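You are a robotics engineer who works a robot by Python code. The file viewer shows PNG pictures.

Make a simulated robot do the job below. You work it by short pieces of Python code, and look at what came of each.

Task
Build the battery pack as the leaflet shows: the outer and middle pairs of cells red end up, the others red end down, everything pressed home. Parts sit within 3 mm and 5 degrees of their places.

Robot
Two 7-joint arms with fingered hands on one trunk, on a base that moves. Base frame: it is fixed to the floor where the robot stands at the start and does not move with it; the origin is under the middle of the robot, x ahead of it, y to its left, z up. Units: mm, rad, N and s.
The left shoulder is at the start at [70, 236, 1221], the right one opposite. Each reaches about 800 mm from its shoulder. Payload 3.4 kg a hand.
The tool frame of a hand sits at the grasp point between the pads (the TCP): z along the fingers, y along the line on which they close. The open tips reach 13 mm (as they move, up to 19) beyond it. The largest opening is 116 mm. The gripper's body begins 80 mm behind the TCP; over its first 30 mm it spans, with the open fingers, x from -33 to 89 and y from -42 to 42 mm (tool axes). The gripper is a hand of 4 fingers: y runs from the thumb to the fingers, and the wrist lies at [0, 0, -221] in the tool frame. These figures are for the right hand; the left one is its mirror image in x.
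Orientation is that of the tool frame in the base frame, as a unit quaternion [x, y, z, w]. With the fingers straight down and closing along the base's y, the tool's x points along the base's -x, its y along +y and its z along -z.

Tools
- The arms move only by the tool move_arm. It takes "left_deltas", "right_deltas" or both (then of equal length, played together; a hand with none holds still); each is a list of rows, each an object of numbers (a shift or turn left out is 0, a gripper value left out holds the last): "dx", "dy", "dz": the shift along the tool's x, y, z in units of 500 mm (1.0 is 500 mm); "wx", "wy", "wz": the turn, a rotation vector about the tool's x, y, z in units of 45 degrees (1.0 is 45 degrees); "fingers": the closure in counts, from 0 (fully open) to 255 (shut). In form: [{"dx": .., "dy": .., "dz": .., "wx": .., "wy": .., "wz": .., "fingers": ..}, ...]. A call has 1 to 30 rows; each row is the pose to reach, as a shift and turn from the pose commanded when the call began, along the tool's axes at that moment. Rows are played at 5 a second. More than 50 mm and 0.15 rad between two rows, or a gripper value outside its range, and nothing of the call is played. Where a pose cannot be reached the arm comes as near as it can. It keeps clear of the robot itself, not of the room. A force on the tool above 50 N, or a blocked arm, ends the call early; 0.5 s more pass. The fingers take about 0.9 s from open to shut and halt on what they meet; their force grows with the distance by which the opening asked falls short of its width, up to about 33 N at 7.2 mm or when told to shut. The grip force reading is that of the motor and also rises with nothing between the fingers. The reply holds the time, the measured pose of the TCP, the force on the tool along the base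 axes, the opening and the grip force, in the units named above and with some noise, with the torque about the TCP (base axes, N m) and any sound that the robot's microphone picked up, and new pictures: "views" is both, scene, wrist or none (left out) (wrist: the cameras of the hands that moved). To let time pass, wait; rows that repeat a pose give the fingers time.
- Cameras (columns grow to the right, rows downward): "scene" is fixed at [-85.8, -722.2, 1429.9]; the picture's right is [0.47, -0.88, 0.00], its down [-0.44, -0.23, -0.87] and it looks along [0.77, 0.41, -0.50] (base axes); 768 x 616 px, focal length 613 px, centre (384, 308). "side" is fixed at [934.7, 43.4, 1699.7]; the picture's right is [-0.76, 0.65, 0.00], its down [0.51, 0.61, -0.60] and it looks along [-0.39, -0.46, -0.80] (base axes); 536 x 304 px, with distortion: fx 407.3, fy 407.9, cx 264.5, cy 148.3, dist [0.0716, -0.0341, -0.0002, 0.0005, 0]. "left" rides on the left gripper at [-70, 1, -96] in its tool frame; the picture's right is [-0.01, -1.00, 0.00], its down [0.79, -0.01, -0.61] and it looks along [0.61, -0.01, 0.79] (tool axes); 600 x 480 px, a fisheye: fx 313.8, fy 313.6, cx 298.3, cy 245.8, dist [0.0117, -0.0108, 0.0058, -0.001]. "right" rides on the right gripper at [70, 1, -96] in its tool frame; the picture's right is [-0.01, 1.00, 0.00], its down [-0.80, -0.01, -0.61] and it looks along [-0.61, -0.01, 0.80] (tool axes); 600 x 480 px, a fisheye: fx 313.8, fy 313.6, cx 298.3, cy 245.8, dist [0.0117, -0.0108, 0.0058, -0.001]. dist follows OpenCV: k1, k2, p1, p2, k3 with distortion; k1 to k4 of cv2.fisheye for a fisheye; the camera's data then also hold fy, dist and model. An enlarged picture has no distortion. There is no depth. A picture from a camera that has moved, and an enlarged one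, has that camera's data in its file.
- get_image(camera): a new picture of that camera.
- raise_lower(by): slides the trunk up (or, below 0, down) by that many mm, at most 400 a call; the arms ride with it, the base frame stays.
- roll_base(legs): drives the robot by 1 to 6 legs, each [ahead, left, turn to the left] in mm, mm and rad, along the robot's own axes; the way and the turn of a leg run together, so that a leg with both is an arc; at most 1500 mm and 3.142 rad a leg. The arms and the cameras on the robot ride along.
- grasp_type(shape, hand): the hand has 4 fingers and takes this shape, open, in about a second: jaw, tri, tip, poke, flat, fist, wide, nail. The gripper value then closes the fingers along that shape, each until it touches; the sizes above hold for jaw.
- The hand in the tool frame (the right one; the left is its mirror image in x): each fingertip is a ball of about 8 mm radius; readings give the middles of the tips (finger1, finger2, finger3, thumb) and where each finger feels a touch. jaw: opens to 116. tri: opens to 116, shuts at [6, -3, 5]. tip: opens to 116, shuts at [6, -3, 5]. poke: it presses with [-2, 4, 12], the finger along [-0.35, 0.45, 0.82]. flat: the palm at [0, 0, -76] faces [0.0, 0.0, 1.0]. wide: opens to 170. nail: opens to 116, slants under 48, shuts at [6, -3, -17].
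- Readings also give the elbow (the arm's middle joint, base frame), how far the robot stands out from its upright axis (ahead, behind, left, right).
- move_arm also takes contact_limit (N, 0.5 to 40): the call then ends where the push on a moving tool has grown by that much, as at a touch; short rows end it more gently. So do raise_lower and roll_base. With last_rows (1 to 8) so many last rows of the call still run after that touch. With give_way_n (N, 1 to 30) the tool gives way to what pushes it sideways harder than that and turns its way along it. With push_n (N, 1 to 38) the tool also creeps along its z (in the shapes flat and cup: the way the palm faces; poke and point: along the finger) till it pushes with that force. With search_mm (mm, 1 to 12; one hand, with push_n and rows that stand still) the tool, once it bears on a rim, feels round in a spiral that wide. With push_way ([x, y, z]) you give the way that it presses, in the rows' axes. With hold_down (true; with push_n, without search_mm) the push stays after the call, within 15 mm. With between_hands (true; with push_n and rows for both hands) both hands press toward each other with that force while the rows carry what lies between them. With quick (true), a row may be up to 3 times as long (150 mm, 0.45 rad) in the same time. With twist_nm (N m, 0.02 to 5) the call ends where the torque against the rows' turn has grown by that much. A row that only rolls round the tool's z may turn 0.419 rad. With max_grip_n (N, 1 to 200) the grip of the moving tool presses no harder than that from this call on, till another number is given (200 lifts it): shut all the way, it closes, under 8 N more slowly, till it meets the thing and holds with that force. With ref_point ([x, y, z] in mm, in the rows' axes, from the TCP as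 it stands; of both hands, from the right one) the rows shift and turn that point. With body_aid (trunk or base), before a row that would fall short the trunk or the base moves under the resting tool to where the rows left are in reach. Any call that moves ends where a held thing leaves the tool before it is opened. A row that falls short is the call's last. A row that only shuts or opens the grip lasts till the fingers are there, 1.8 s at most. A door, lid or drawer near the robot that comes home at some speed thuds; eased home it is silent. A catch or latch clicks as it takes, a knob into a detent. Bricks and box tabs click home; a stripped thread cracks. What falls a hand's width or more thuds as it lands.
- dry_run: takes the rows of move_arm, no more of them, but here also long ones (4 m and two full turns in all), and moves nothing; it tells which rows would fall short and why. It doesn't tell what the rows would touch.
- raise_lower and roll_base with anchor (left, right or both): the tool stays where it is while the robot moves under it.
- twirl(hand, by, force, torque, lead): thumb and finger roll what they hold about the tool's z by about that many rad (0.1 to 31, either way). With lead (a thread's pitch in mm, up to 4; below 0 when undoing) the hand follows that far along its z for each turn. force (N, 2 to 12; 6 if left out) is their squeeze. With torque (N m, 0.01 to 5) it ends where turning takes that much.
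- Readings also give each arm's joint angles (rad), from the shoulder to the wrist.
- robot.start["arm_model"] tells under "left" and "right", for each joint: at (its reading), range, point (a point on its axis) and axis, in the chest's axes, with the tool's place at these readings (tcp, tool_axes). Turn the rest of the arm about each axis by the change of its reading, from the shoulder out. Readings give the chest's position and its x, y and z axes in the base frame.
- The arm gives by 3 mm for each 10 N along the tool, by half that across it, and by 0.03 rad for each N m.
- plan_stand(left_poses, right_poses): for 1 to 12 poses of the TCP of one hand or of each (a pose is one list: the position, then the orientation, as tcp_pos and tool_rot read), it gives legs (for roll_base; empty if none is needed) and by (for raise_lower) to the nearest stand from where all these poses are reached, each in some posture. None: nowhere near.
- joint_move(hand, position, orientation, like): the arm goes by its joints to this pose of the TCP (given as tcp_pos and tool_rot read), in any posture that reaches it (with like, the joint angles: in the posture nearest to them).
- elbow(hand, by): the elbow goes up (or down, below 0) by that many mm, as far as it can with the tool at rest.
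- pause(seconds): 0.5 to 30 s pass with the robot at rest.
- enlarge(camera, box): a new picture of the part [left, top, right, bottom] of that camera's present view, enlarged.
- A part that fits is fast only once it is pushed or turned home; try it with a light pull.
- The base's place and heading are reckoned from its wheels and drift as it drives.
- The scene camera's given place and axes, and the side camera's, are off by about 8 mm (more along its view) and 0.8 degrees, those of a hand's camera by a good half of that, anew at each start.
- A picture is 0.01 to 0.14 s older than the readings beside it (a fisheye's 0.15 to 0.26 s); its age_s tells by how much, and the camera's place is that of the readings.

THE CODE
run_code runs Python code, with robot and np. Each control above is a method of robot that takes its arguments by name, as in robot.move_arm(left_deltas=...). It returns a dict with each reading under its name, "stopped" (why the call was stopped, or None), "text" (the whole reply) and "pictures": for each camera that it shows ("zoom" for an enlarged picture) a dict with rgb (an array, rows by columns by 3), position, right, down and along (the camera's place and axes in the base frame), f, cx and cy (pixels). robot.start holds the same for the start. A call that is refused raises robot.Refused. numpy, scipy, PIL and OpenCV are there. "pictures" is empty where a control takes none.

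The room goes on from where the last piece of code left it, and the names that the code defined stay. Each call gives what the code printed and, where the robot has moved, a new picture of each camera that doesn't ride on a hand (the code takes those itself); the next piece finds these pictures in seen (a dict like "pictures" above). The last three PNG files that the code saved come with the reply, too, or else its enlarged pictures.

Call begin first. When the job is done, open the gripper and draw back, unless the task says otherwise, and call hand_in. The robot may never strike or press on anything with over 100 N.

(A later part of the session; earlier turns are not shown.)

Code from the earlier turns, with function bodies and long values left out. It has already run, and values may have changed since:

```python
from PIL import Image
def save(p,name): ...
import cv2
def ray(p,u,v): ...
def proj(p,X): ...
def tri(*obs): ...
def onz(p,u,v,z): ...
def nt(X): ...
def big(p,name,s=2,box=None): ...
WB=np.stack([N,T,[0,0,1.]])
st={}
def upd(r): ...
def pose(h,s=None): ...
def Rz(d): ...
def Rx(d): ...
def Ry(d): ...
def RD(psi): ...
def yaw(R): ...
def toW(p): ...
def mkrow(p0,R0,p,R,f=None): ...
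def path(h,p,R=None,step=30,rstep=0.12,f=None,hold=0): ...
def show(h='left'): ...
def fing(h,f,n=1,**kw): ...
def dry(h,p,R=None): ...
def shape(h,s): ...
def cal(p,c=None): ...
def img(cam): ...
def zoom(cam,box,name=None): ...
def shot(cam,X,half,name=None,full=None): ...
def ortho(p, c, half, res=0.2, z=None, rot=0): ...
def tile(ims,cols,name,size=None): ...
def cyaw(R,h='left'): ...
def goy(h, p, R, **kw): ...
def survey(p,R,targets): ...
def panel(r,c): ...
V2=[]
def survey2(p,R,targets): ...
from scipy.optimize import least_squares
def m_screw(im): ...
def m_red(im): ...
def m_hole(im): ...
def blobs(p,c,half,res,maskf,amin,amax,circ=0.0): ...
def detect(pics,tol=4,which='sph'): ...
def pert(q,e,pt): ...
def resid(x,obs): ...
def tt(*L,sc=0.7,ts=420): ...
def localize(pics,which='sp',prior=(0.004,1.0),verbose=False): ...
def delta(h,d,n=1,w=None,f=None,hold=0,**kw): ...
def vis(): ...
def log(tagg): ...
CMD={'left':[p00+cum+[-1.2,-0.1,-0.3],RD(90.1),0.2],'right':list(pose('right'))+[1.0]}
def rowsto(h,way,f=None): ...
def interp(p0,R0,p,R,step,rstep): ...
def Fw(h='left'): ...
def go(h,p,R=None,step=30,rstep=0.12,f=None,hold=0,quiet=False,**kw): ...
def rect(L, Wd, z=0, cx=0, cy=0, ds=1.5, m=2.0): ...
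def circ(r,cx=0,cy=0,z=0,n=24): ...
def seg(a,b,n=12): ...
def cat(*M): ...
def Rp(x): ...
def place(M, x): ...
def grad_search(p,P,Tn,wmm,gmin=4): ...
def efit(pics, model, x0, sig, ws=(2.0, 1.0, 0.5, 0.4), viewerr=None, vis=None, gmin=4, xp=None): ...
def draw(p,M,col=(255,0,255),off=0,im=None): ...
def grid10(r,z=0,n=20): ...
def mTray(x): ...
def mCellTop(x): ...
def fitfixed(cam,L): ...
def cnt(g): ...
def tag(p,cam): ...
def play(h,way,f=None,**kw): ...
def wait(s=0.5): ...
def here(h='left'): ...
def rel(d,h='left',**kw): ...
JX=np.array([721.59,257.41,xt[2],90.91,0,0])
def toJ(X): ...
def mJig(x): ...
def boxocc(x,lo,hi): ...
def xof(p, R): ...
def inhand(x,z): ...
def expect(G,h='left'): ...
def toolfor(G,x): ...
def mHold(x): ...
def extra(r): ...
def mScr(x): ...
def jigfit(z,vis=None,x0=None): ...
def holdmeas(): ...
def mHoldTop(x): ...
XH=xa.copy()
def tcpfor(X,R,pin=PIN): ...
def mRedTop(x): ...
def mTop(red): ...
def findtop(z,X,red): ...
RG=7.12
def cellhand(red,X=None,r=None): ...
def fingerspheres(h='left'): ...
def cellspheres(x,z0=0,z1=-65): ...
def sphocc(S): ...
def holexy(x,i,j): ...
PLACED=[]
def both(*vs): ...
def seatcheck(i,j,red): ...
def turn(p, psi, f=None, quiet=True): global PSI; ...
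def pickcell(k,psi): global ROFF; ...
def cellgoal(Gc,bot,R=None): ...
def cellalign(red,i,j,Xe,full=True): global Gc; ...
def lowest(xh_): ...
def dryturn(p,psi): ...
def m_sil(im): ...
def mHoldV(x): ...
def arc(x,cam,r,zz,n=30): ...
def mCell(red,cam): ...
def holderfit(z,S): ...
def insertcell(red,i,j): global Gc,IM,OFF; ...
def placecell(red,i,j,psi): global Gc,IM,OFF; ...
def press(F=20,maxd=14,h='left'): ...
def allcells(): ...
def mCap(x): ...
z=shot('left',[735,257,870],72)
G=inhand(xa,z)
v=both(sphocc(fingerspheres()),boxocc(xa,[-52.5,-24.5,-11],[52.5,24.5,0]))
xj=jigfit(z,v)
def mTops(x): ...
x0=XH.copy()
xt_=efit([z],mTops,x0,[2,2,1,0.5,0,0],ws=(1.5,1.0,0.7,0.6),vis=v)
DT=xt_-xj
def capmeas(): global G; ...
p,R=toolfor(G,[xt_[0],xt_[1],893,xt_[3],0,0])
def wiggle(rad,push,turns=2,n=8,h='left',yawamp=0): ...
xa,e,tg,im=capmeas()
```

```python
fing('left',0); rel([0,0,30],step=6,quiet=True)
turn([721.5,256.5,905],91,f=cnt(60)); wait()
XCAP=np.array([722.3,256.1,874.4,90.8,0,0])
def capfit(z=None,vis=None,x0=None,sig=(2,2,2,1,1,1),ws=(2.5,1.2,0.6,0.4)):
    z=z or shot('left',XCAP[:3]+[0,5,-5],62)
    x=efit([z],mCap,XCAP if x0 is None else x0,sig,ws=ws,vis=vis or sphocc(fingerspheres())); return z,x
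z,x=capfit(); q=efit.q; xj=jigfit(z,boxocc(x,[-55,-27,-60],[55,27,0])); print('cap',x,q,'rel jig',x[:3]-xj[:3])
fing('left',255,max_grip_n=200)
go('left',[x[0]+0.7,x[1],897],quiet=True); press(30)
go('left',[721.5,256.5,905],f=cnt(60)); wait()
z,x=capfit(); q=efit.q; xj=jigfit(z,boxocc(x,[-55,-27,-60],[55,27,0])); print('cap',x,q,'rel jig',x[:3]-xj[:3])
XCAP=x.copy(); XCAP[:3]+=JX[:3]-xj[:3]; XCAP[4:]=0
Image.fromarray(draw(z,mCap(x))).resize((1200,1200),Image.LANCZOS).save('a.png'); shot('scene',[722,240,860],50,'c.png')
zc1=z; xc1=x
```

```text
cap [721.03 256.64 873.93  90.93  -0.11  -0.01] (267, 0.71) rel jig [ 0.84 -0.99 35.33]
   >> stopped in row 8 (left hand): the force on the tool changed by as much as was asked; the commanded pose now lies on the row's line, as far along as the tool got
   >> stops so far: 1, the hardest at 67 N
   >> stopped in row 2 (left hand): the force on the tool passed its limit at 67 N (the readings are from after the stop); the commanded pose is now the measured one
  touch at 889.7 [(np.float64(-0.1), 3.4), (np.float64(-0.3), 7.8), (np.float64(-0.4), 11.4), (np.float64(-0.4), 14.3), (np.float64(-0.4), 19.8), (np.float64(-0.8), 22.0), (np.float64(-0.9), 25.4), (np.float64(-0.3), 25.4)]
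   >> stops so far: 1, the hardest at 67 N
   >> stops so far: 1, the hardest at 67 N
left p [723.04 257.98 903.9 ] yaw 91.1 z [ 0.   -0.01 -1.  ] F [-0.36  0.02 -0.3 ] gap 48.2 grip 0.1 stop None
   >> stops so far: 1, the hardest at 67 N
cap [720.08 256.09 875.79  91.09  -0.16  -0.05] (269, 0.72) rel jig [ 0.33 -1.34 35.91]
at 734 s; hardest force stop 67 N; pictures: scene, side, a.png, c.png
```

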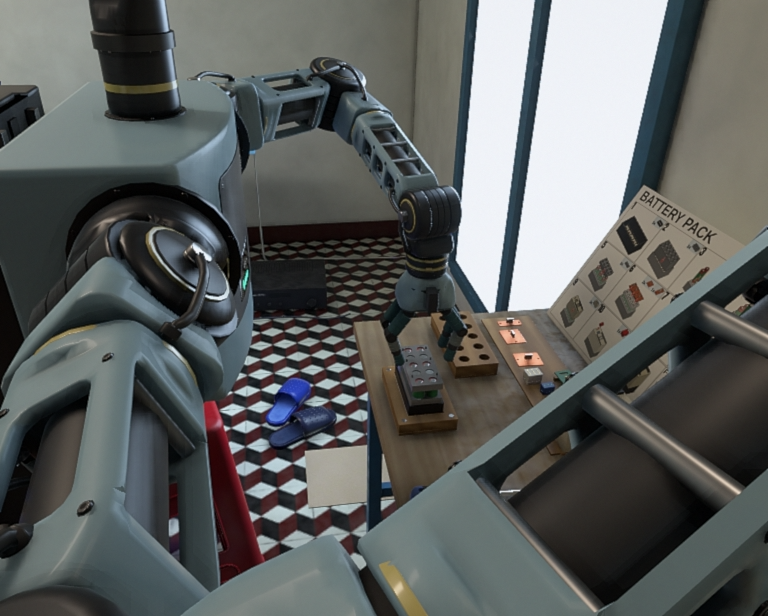

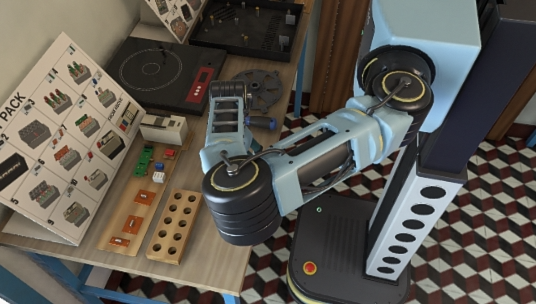

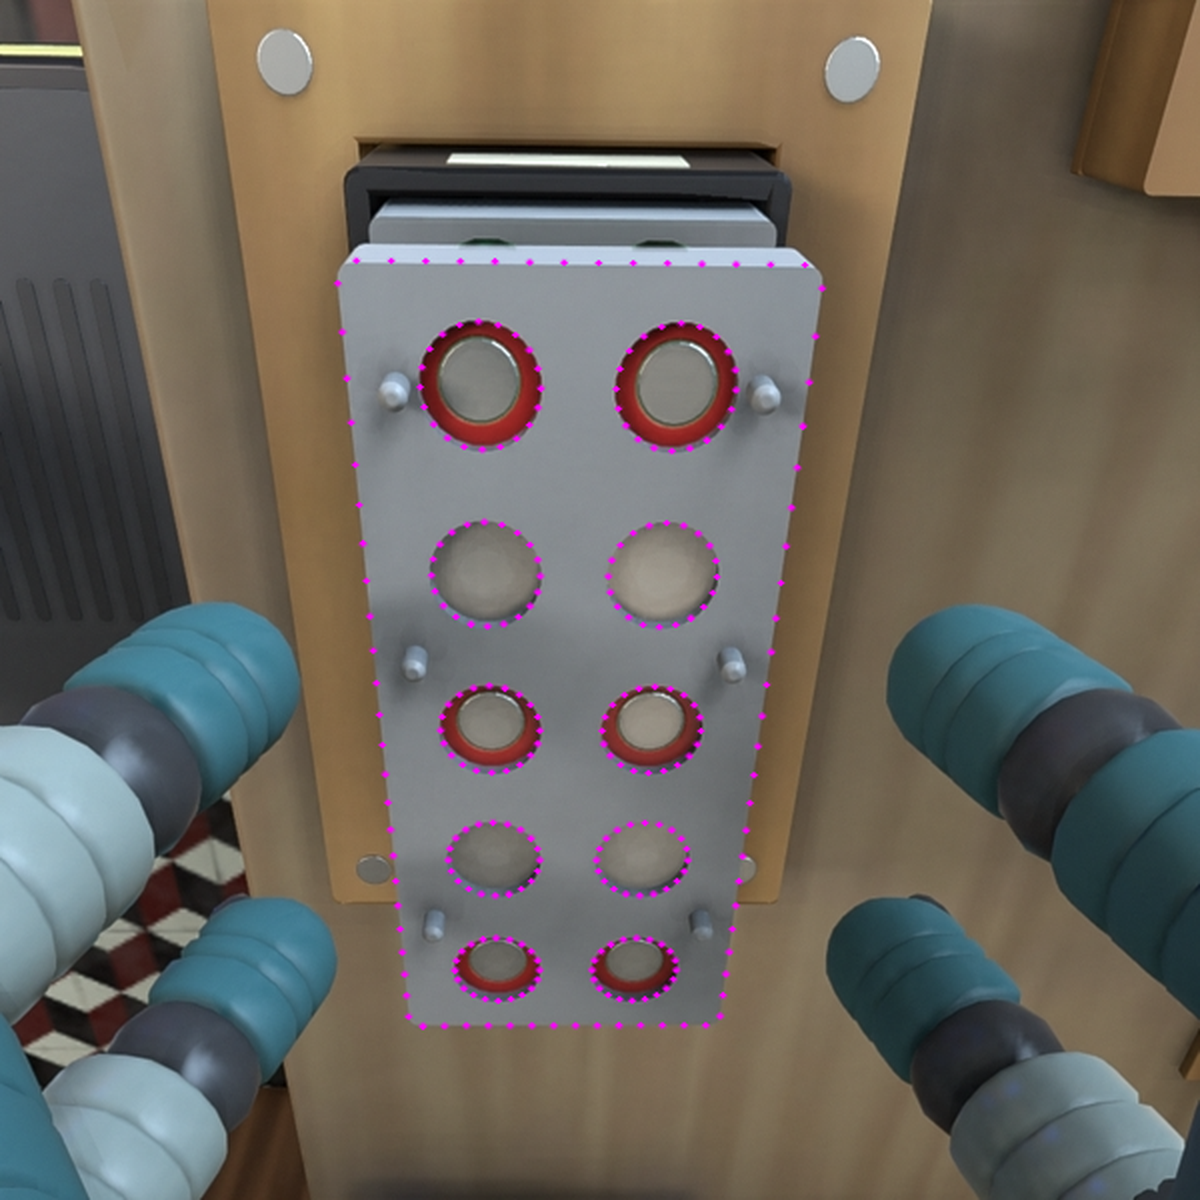

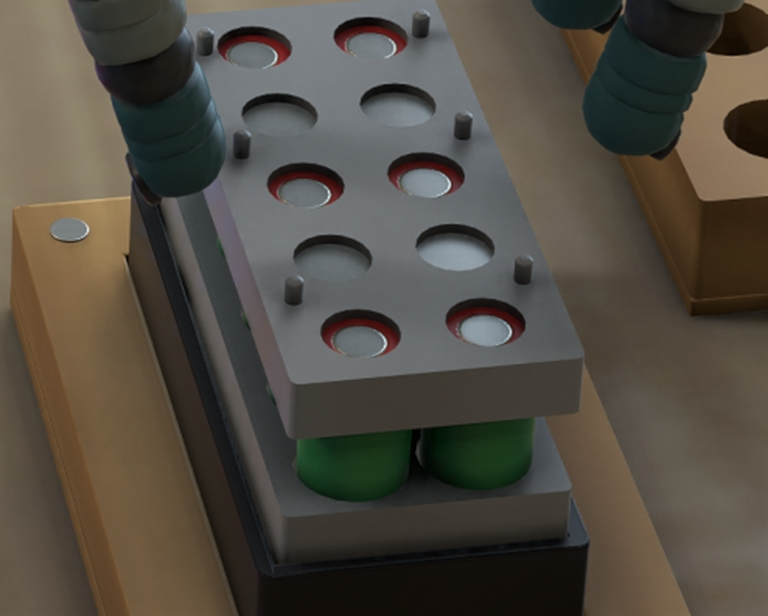

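```python
def extra(r):
    keys=('clock','left_','right_','trunk travel','robot x','stands out','chest','at ','left joints allow','right joints allow','stops so far: 1,')
    for l in r['text'].split('\n'):
        if not l.startswith(keys): print('   >>',l[:150])
Sc=img('scene')['position']; P0=np.array([760,120,1020.]); d=Sc-P0; d/=np.linalg.norm(d)
az=np.degrees(np.arctan2(-d[1],-d[0])); el=np.degrees(np.arcsin(d[2])); print(az,el)
go('left',[735,220,960],quiet=True)
R=RD(az)@Ry(el); print(R[:,0],d)
go('left',P0,R); PSI=az
ims=[]
for s,g in [('jaw',14),('jaw',4),('nail',14),('nail',4)]:
    if st['left_shape']!=s: shape('left',s)
    fing('left',cnt(g),max_grip_n=5); wait(1.0); tp=np.array(st['left_fingertips']); print(s,g,st['left_finger_gap'],tp.tolist())
    p,Rr=CMD['left'][:2]; zc=tp[:,2].mean()
    z=shot('scene',p+Rr@[19,0,zc],30)
    yy,zz=np.meshgrid(np.arange(-35,35,0.1),np.arange(-25,20,0.1)+round(zc)); X=p+np.stack([np.full(yy.size,19.),yy.ravel(),zz.ravel()],1)@Rr.T
    uv=proj(z,X).astype(np.float32); im=cv2.remap(z['rgb'],uv[:,0].reshape(yy.shape),uv[:,1].reshape(yy.shape),cv2.INTER_CUBIC)
    im=(255*(im/255.)**0.6).astype(np.uint8)
    for k in range(0,700,50): cv2.line(im,(k,0),(k,8),(255,255,0),1)
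    for k in range(0,450,50): cv2.line(im,(0,k),(8,k),(255,255,0),1)
    ims.append(im)
tile(ims,2,'a.png')
```

```text
69.94849527704129 30.82922869502722
[-0.29 -0.81  0.51] [-0.29 -0.81  0.51]
left p [ 761.11  120.24 1020.1 ] yaw 70.1 z [-0.17 -0.48 -0.86] F [ 0.8  -0.11  0.2 ] gap 59.6 grip 0.0 stop None
jaw 14 14.0 [[-18.8, 15.0, 4.6], [19.3, 14.8, 4.5], [19.2, -15.3, 5.5], [-18.9, -15.1, 4.6]]
jaw 4 4.0 [[-18.8, 10.0, 5.4], [19.3, 8.9, 4.1], [19.3, -10.5, 4.9], [-19.4, -9.8, 4.8]]
nail 14 14.0 [[-19.1, 16.9, -17.6], [19.2, 15.2, -16.6], [18.6, -14.9, -16.9], [-19.3, -14.9, -17.2]]
nail 4 4.6 [[-18.8, 10.2, -17.7], [19.0, 9.9, -16.9], [18.2, -10.1, -16.9], [-19.8, -10.2, -16.9]]
at 747 s; pictures: scene, side, a.png
```

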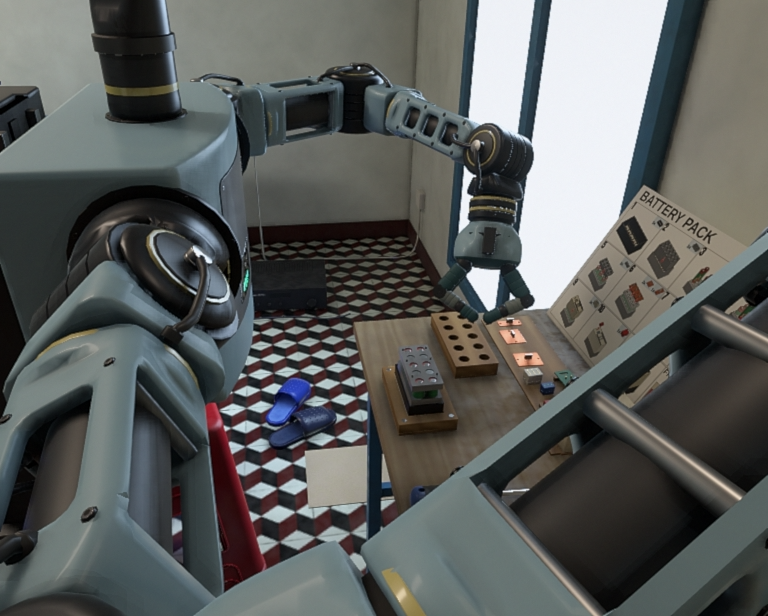

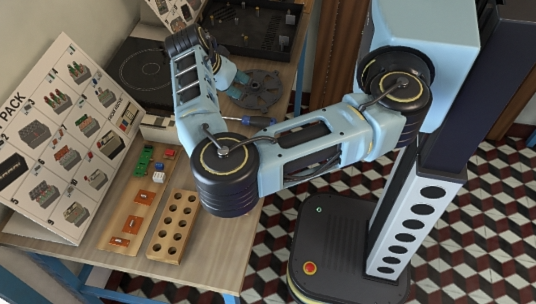

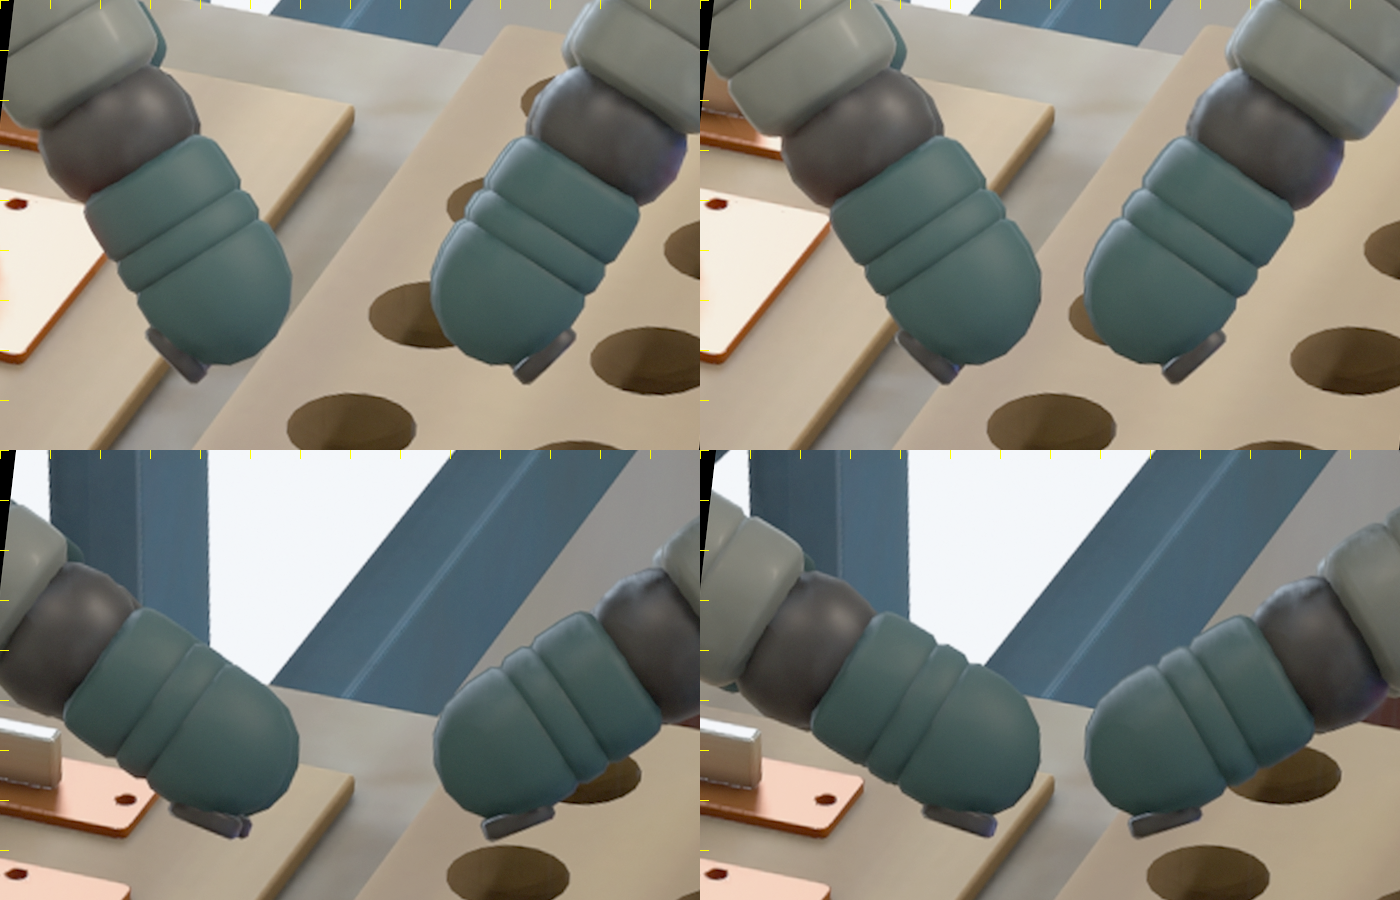

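```python
shape('left','jaw')
def mPl(x): return place(cat(rect(x[6],x[7],m=2.5),circ(x[8],x[9],0),circ(x[8],-x[9],0)),x)
B=[v['z'] for v in V2[4:7]]
XP={}
for j,(nm,x0) in enumerate([('cu1',[946.55,465.0,808.5,1.1,0,0,43.5,17.5,1.7,18.4]),('cu2',[936.35,419.4,808.2,91.3,0,0,43.5,37.5,1.7,18.4]),('cu3',[939.06,346.4,807.9,-2.2,0,0,43.5,37.5,1.7,18.4])]):
    ps=[cal(b[j]) for b in B]
    x=efit(ps,mPl,x0,[2,2,2,2,0,0,3,3,0.5,1],ws=(2.5,1.5,0.8,0.4,0.3),viewerr=0.7); print(nm,x,efit.q); XP[nm]=x
    if j==0: im0=draw(ps[0],mPl(x),off=efit.off[0])
    if j==1: im1=draw(ps[1],mPl(x),off=efit.off[1])
go('left',[800,200,980],RD(90),quiet=True); PSI=90
R=RD(181.1); X=XP['cu1'][:3]
turn(tcpfor(X+[0,0,110],R),181.1,f=cnt(14))
go('left',tcpfor(X+[0,0,45],R),R,step=15,quiet=True); go('left',tcpfor(X+[0,0,25],R),R,step=10); wait()
z=shot('left',X,28); x=efit([z],mPl,XP['cu1'],[2,2,2,2,0,0,0,0,0,0],ws=(3,1.5,0.8,0.4,0.3),vis=sphocc(fingerspheres())); print(x,efit.q)
tile([im0,im1,draw(z,mPl(x)),shot('scene',X+[0,0,10],35)['rgb'][8:608,84:684]],2,'a.png')
```

```text
cu1 [946.63 465.03 808.65   1.07   0.     0.    43.52  17.27   1.75  18.35] (372, 0.85)
cu2 [936.4  419.39 808.33  91.48   0.     0.    43.47  36.76   1.74  18.38] (372, 0.97)
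cu3 [939.09 346.4  808.22  -2.4    0.     0.    43.55  36.74   1.76  18.39] (343, 0.92)
left p [965.79 465.5  838.4 ] yaw -178.8 z [ 0. -0. -1.] F [-0.41  0.94 -0.7 ] gap 13.2 grip 0.1 stop None
[946.37 466.24 806.31   0.93   0.     0.    43.52  17.27   1.75  18.35] (106, 0.92)
at 757 s; pictures: scene, side, a.png
```

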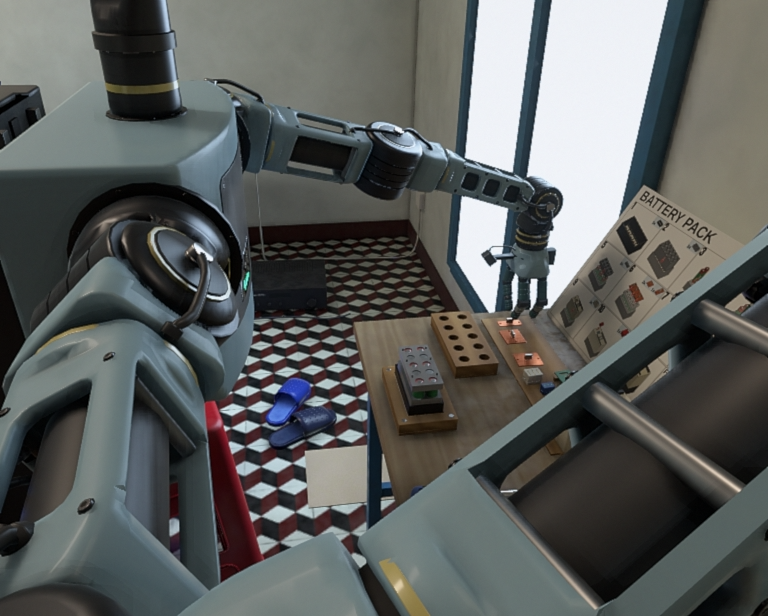

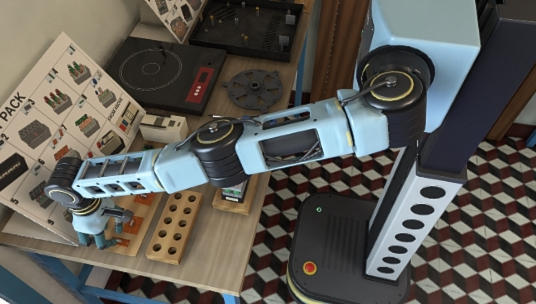

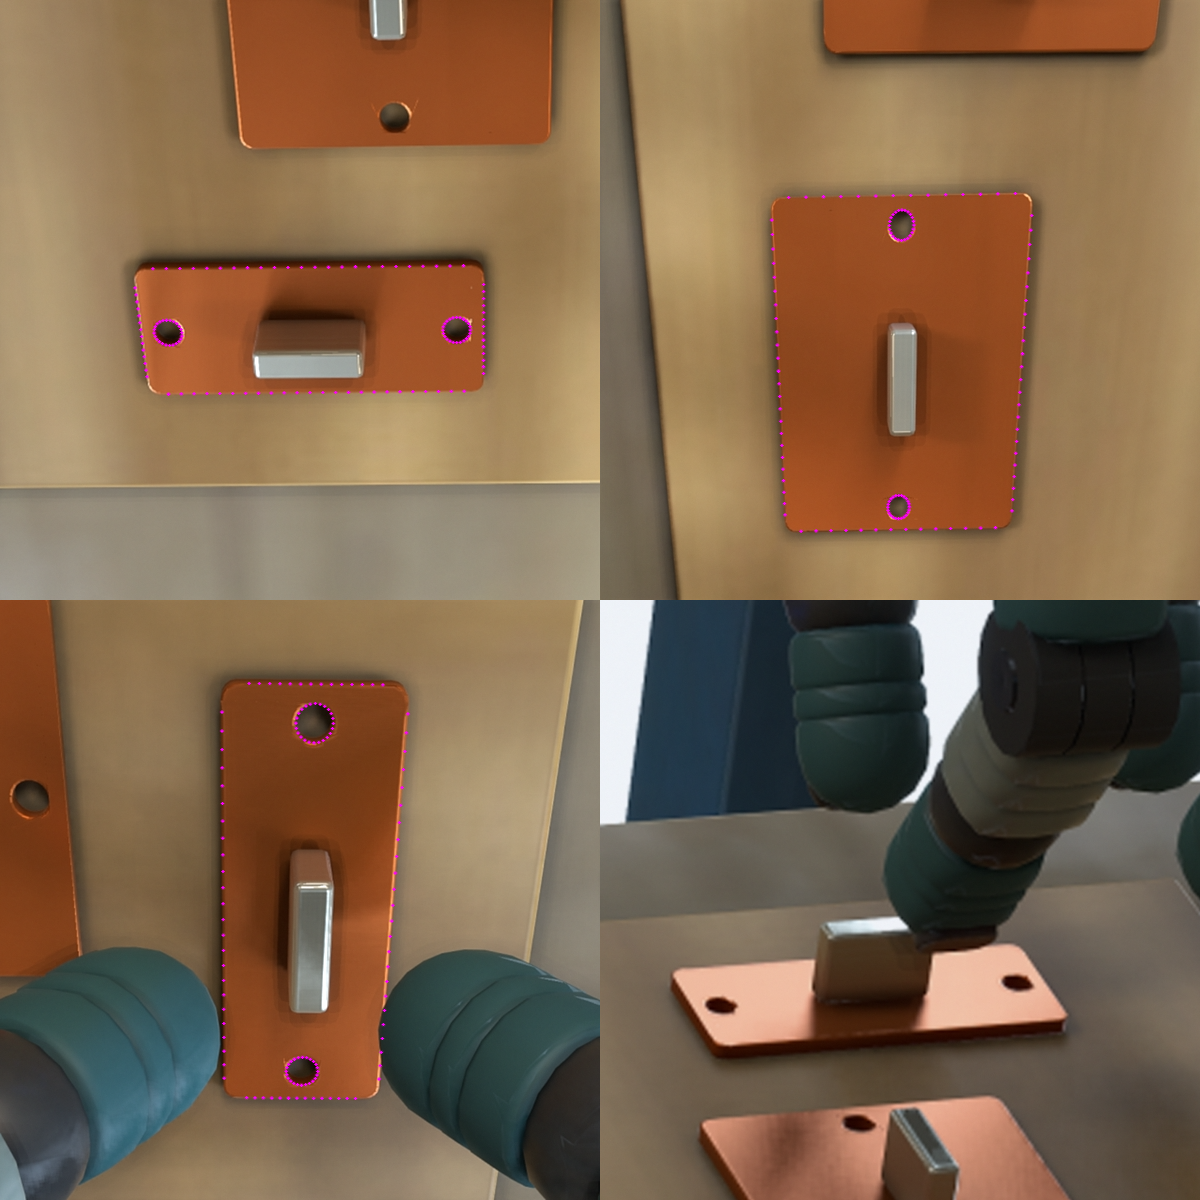

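```python
def plfit(x0,sig=(2,2,2,2,4,4),ws=(2,1.2,0.6,0.35,0.3),z=None,vis=None):
    z=z or shot('left',x0[:3],30)
    x=efit([z],mPl,x0,[*sig,0,0,0,0],ws=ws,vis=vis or sphocc(fingerspheres())); return z,x
R=RD(x[3]+180)
go('left',tcpfor(x[:3]+[0,0,14],R),R,step=4,quiet=True); wait()
z,x=plfit(x,(2,2,2,2,0,0)); print(x,efit.q)
go('left',tcpfor(x[:3]+[0,0,12],R),R,quiet=True)
r=rel([0,0,-7],step=1,contact_limit=2.5); print(here(),st.get('left_touch'))
a=shot('scene',x[:3]+[0,0,10],30)
fing('left',255,max_grip_n=6); wait(); show(); print(st['left_fingertips'],st.get('left_touch'))
b=shot('scene',x[:3]+[0,0,10],30)
rel([0,0,10],step=2); wait(); print(st.get('left_touch'))
z,x1=plfit(x+np.r_[0,0,10,np.zeros(7)]); print(x1,efit.q,here())
tile([a['rgb'][8:608,84:684],b['rgb'][8:608,84:684],draw(z,mPl(x1)),shot('scene',x[:3]+[0,0,10],30)['rgb'][8:608,84:684]],2,'a.png')
```

```text
>> left hand out of reach, approached as far as the arm can: row 4 (row 4: the arm is stretched; short by 4.0 mm and 0.0 rad)
[948.04 466.45 805.05   0.99   0.     0.    43.52  17.27   1.75  18.35] (102, 0.84)
   >> left hand out of reach, approached as far as the arm can: row 1 (row 1: the arm is stretched; short by 6.0 mm and 0.0 rad)
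left p [963.23 465.45 819.7 ] yaw -178.8 z [ 0. -0. -1.] F [0.06 0.08 0.9 ] gap 13.2 grip 0.1 stop None
[964.83 465.73 819.9 ] [[-19.0, 54.0, 1.9], [19.1, 53.6, 1.7], [18.6, -50.8, 2.3], [-18.7, -51.5, 2.6]]
left p [963.31 465.39 819.4 ] yaw -178.8 z [ 0. -0. -1.] F [0.1 0.3 0.2] gap 0.3 grip 5.8 stop None
[[-19.2, 8.5, 4.6], [18.6, 7.4, 3.6], [19.3, -4.4, 3.5], [-19.7, -8.6, 4.2]] [[-18.7, 3.0, 5.7], None, None, [-18.7, -2.1, 5.0]]
left p [963.68 466.36 830.5 ] yaw -178.8 z [ 0. -0. -1.] F [ 0.   0.  -0.3] gap 0.3 grip 5.8 stop None
[[-18.5, 2.3, 5.5], None, None, [-18.9, -2.0, 4.7]]
[949.33 465.05 814.75   1.13   0.58  -1.52  43.52  17.27   1.75  18.35] (85, 0.84) [964.83 465.73 829.9 ]
at 765 s; pictures: scene, side, a.png
```

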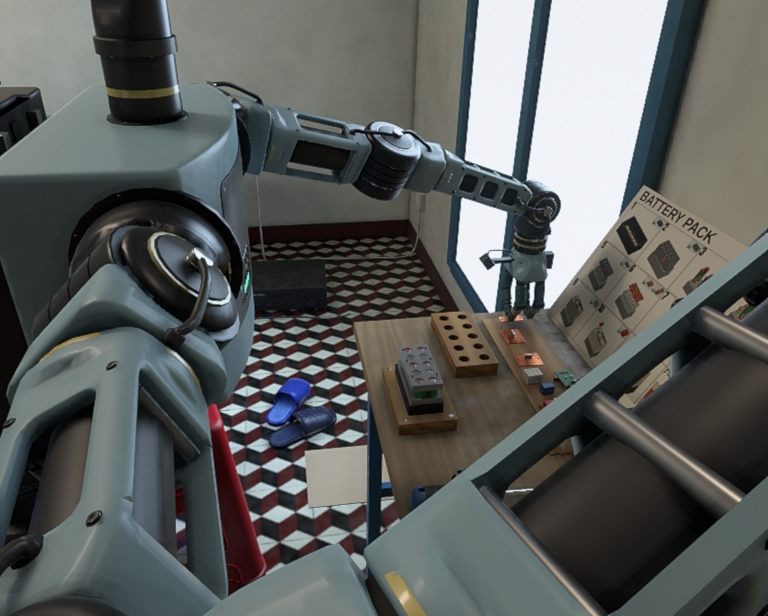

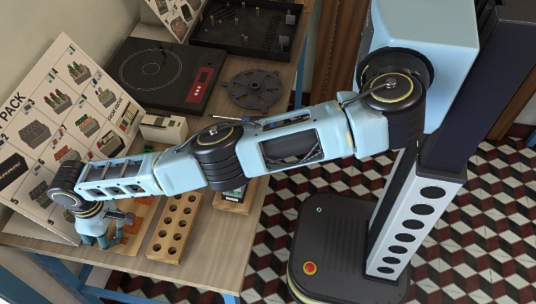

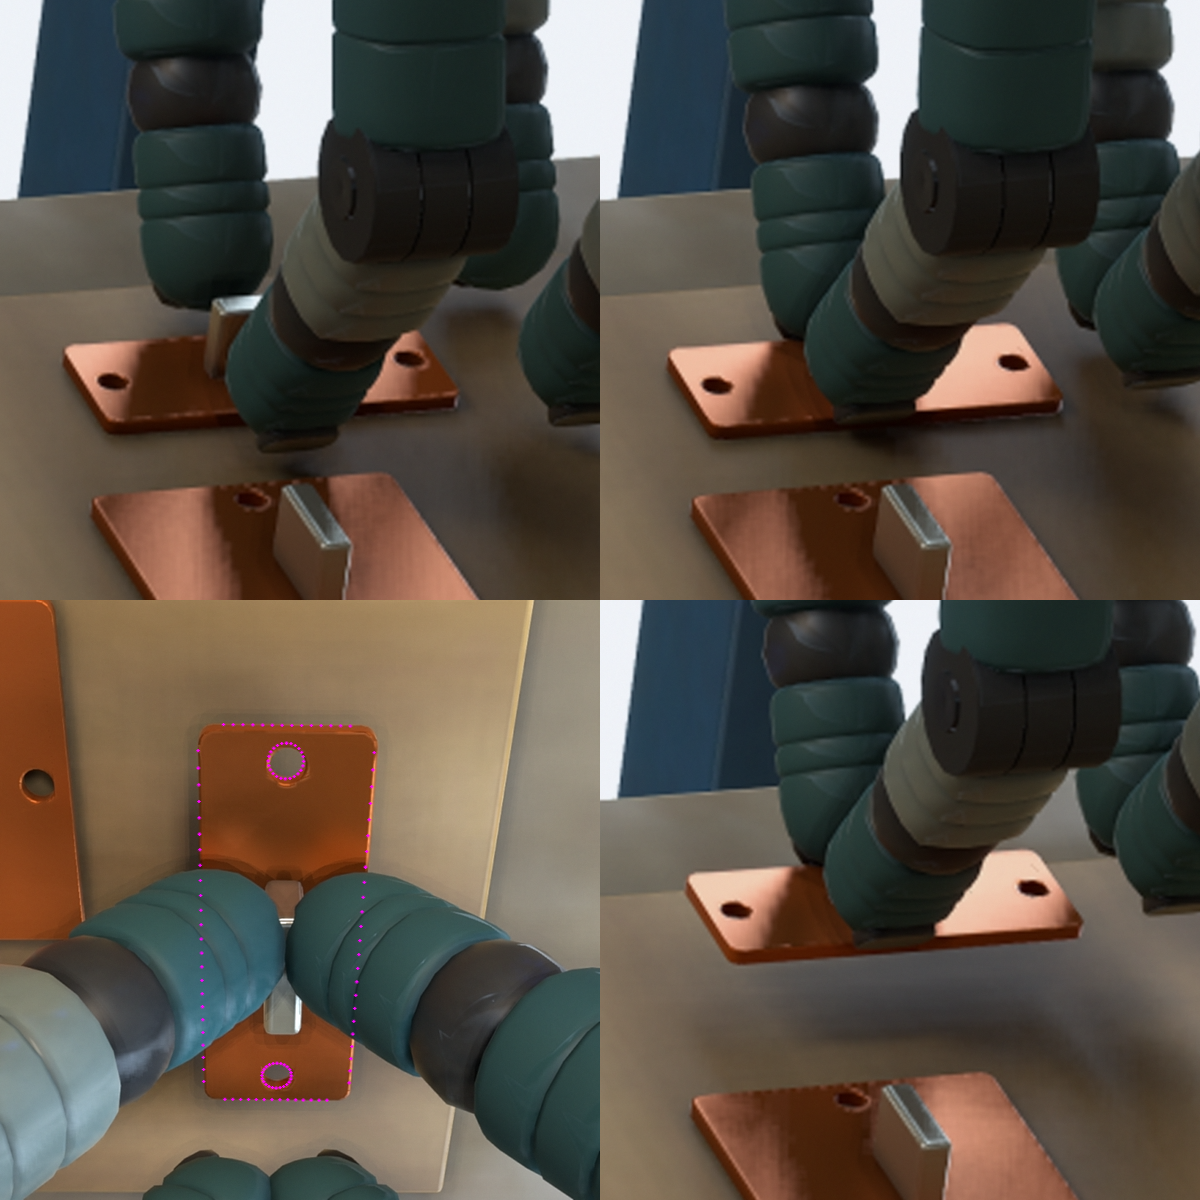

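```python
def mPlT(x,cam):
    # top outline and holes, plus the lower edge on the camera's side
    s=np.sign(((cam-np.array(x[:3]))@Rp(x))[0])
    return cat(mPl(x),place(seg([s*x[6]/2,-x[7]/2+2.5,-TH],[s*x[6]/2,x[7]/2-2.5,-TH],14),x))
TH=1.5
def plfit(x0,sig=(2,2,2,2,4,4),ws=(1.5,0.8,0.4,0.25,0.2),z=None,vis=None):
    z=z or shot('left',x0[:3],29)
    x=efit([z],lambda x:mPlT(x,z['position']),x0,[*sig,0,0,0,0],ws=ws,vis=vis or sphocc(fingerspheres())); return z,x
z,x1=plfit(x1); print(x1,efit.q,efit.sd); G=inhand(x1,z); DIM=x1[6:]
go('left',here()+[-25,0,30],step=8,quiet=True); go('left',[850,380,915],step=20,quiet=True)
def slot(xc_,a,h): return np.r_[xc_[:3]+Rp(xc_)@[a,0,h],xc_[3]-90,0,0]
tg=slot(XCAP,40,1.5+5+10); p,R=toolfor(G,tg); go('left',p+[0,0,12],R,step=20,quiet=True); go('left',p,R,step=6); PSI=yaw(R)%360; wait()
z,x1=plfit(np.r_[expect(G),DIM]); print(x1,efit.q,efit.sd); G=inhand(x1,z)
v=both(sphocc(fingerspheres()),boxocc(x1,[-23,-DIM[1]/2-1,-2],[23,DIM[1]/2+1,0]))
zc,xc_=capfit(shot('left',XCAP[:3]+[0,15,0],50),vis=v,sig=(2,2,2,1,0,0)); print(xc_,efit.q)
def pegs(xc_,h=5): return place(cat(*[circ(1.5,a,b,zz,12) for a in(40,10,-30) for b in(-18.38,18.38) for zz in(0,h)]),xc_)
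im=draw(z,mPlT(x1,z['position'])); im=draw(z,pegs(xc_),(0,255,0),im=im)
tile([im,draw(zc,cat(mCap(xc_),pegs(xc_)))],2,'a.png',1.4); shot('scene',tg[:3],35,'b.png')
```

```text
[949.7  465.11 814.68   1.21   0.79  -0.52  43.52  17.27   1.75  18.35] (98, 0.68) [0.12 0.03 0.3  0.09 0.67 0.35]
left p [736.75 296.34 905.1 ] yaw -179.0 z [-0.01 -0.01 -1.  ] F [-0.2  0.4 -0.6] gap 0.3 grip 6.7 stop None
[720.89 296.01 891.27   1.02  -1.64  -1.47  43.52  17.27   1.75  18.35] (85, 0.68) [0.12 0.03 0.29 0.09 0.69 0.35]
[721.31 256.38 875.51  91.04   0.     0.  ] (150, 0.84)
at 773 s; pictures: scene, side, a.png, b.png
```

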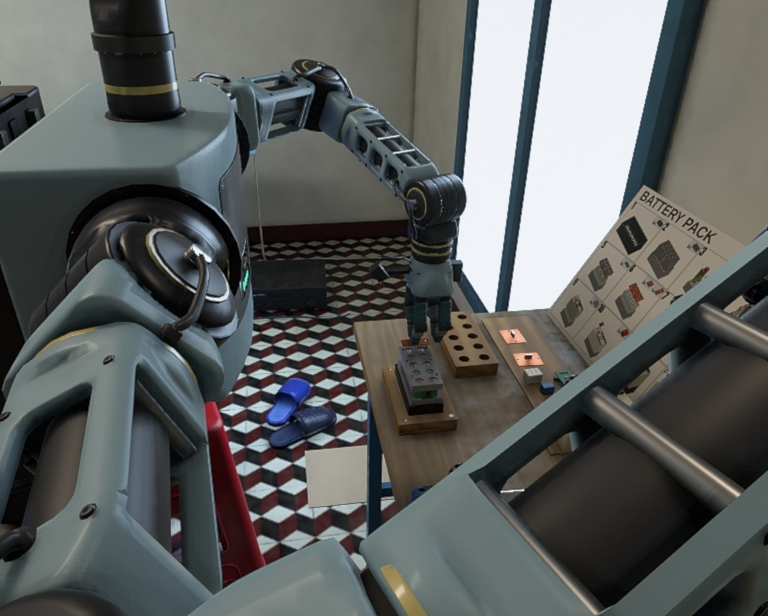

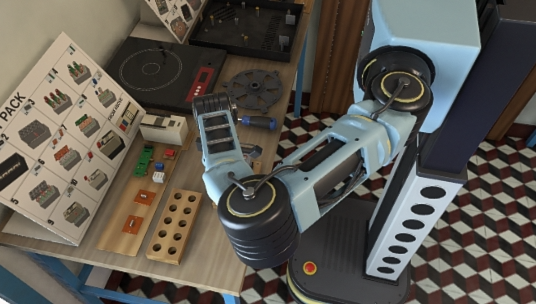

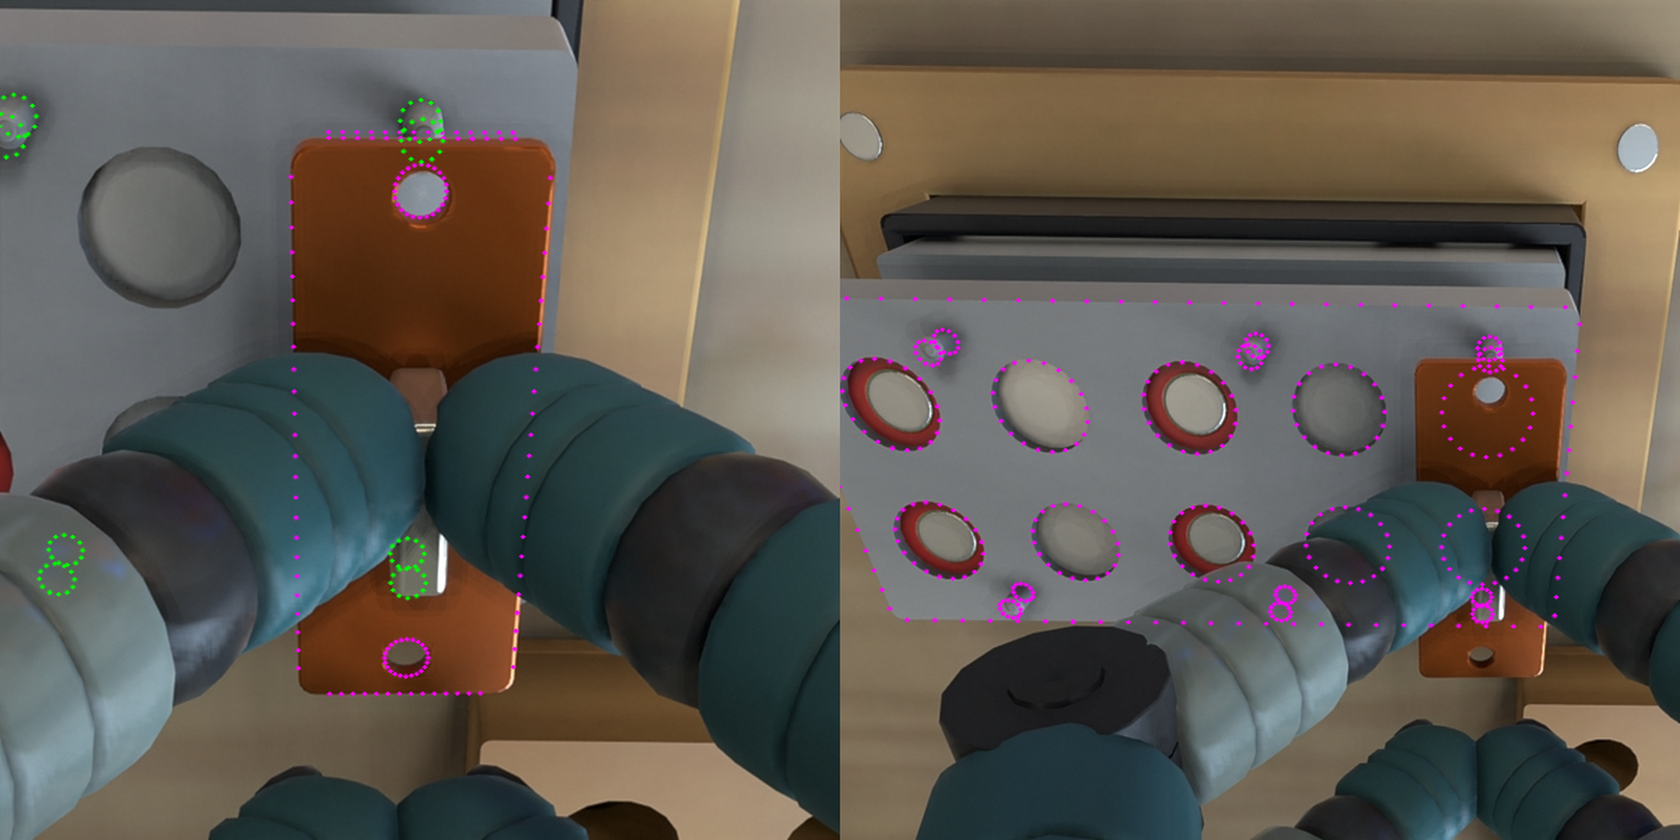

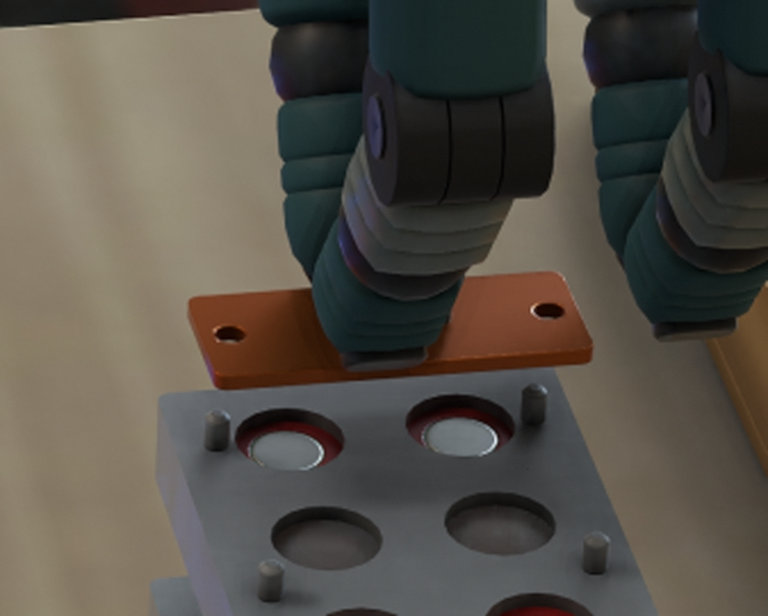

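```python
def efit2(pics,model,x0,sig,ws=(2.0,1.0,0.5,0.4),viewerr=None,vis=None,gmin=4):
    # model(x,p)->(P,Tn), may depend on the picture
    x0=np.array(x0,float); sig=np.array(sig,float); fr=sig>0; nf=fr.sum(); nv_=len(pics) if viewerr else 0
    y=np.r_[x0[fr],np.zeros(3*nv_)]
    def X(y): x=x0.copy(); x[fr]=y[:nf]; return x
    for w in ws:
        D=[]
        for j,p in enumerate(pics):
            p['xref']=X(y); P,Tn=model(X(y),p)
            o=y[nf+3*j:nf+3*j+3] if nv_ else 0
            e,nv,sc,ok=grad_search(p,P-o,Tn,w,gmin)
            if vis is not None: ok&=vis(p,P)
            D.append((e,nv,sc,ok))
        def f(y):
            out=[]
            for j,(p,(e,nv,sc,ok)) in enumerate(zip(pics,D)):
                P,Tn=model(X(y),p); o=y[nf+3*j:nf+3*j+3] if nv_ else 0
                r=(((proj(p,P-o)-e)*nv).sum(1)/sc)[ok]/(w*0.25)
                out.append(np.sign(r)*np.sqrt(np.log1p(r*r))*0.5)
            return np.concatenate(out+[(y[:nf]-x0[fr])/sig[fr]]+([y[nf:]/viewerr] if nv_ else []))
        s=least_squares(f,y); y=s.x
    n=sum(d[3].sum() for d in D); efit.q=([int(d[3].sum()) for d in D],round(float(np.mean(np.abs(s.fun[:n])<0.5)),2)); efit.off=y[nf:].reshape(-1,3)
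    efit.sd=np.sqrt(np.diag(np.linalg.inv(s.jac.T@s.jac)))[:nf]
    return X(y)
def sil(M,Nrm,th,x,p):
    xr=p.get('xref',x); c=(p['position']-np.array(xr[:3]))@Rp(xr)
    P=M[0].copy(); P[((c-P)*Nrm).sum(1)>0,2]-=th
    return place((P,M[1]),x)
def rectn(L,Wd,cx=0,cy=0,z=0,m=2.0,n=(24,14),inner=False):
    old=rect.n; rect.n=n; M=rect(L,Wd,z,cx,cy,m=m); rect.n=old
    Nn=np.abs(M[1][:,[1,0,2]])*np.sign(M[0]-[cx,cy,z]); return M,(-Nn if inner else Nn)
def circn(r,cx,cy,z=0,n=24,inner=True):
    M=circ(r,cx,cy,z,n); Nn=(M[0]-[cx,cy,z])/r; return M,(-Nn if inner else Nn)
def catn(*L): return cat(*[l[0] for l in L]),np.vstack([l[1] for l in L])
def mPlS(x,p):
    M,Nn=catn(rectn(x[6],x[7],m=2.5),circn(x[8],x[9],0),circn(x[8],-x[9],0)); return sil(M,Nn,x[10],x,p)
def chroma(p,kind='cu'):
    q=dict(p); im=cv2.GaussianBlur(p['rgb'].astype(np.float32),(0,0),1.0); s=im.sum(2)+30
    c={'cu':(im[...,0]-im[...,1])/s,'green':(im[...,1]-im[...,0])/s,'blue':(im[...,2]-im[...,0])/s,'red':(im[...,0]-im[...,1])/s}[kind]
    q['blur']=np.dstack([c*400,c*400,c*0]).astype(np.float32); return q
for j,nm in enumerate(['cu1','cu2','cu3']):
    ps=[chroma(cal(b[j])) for b in B]
    x=efit2(ps,mPlS,np.r_[XP[nm][:10],1.8],[2,2,2,2,0,0,3,3,0.5,1,1],ws=(1.0,0.6,0.4,0.3),viewerr=0.7,gmin=2); print(nm,x,efit.q,efit.sd[-5:]); XP[nm]=x
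def tied(p,xfit,xref):
    # move the camera so that the fitted thing lies at xref
    q=dict(p); Rc=Rp(xref)@Rp(xfit).T
    for k in('right','down','along'): q[k]=Rc@p[k]
    q['position']=np.array(xref[:3])+Rc@(p['position']-np.array(xfit[:3])); return q
zs=shot('scene',XCAP[:3]+[0,10,0],45); vs=both(sphocc(fingerspheres()),boxocc(x1,[-23,-DIM[1]/2-1,-3],[23,DIM[1]/2+1,0]))
xs=efit([zs],mCap,XCAP,[2,2,2,0.3,0,0],ws=(2,1.2,0.6,0.4),vis=vs); print(xs-XCAP,efit.q); SOFF=xs-XCAP
Image.fromarray(draw(zs,cat(mCap(xs),pegs(xs)))).resize((1536,1232),Image.LANCZOS).save('a.png')
```

```text
cu1 [946.74 464.74 807.55   1.07   0.     0.    43.81  17.65   1.58  18.36  -0.14] ([48, 124, 124], 0.75) [0.31 0.13 0.03 0.13 0.19]
cu2 [936.27 419.36 808.42  91.5    0.     0.    43.61  36.79   1.6   18.34   1.11] ([124, 124, 124], 0.79) [0.31 0.26 0.03 0.13 0.18]
cu3 [939.09 346.43 808.31  -2.31   0.     0.    43.72  36.98   1.58  18.38   1.14] ([95, 124, 124], 0.94) [0.3  0.26 0.02 0.13 0.13]
[-1.65 -4.7   2.55  0.03  0.    0.  ] (262, 0.69)
at 773 s; pictures: a.png
```

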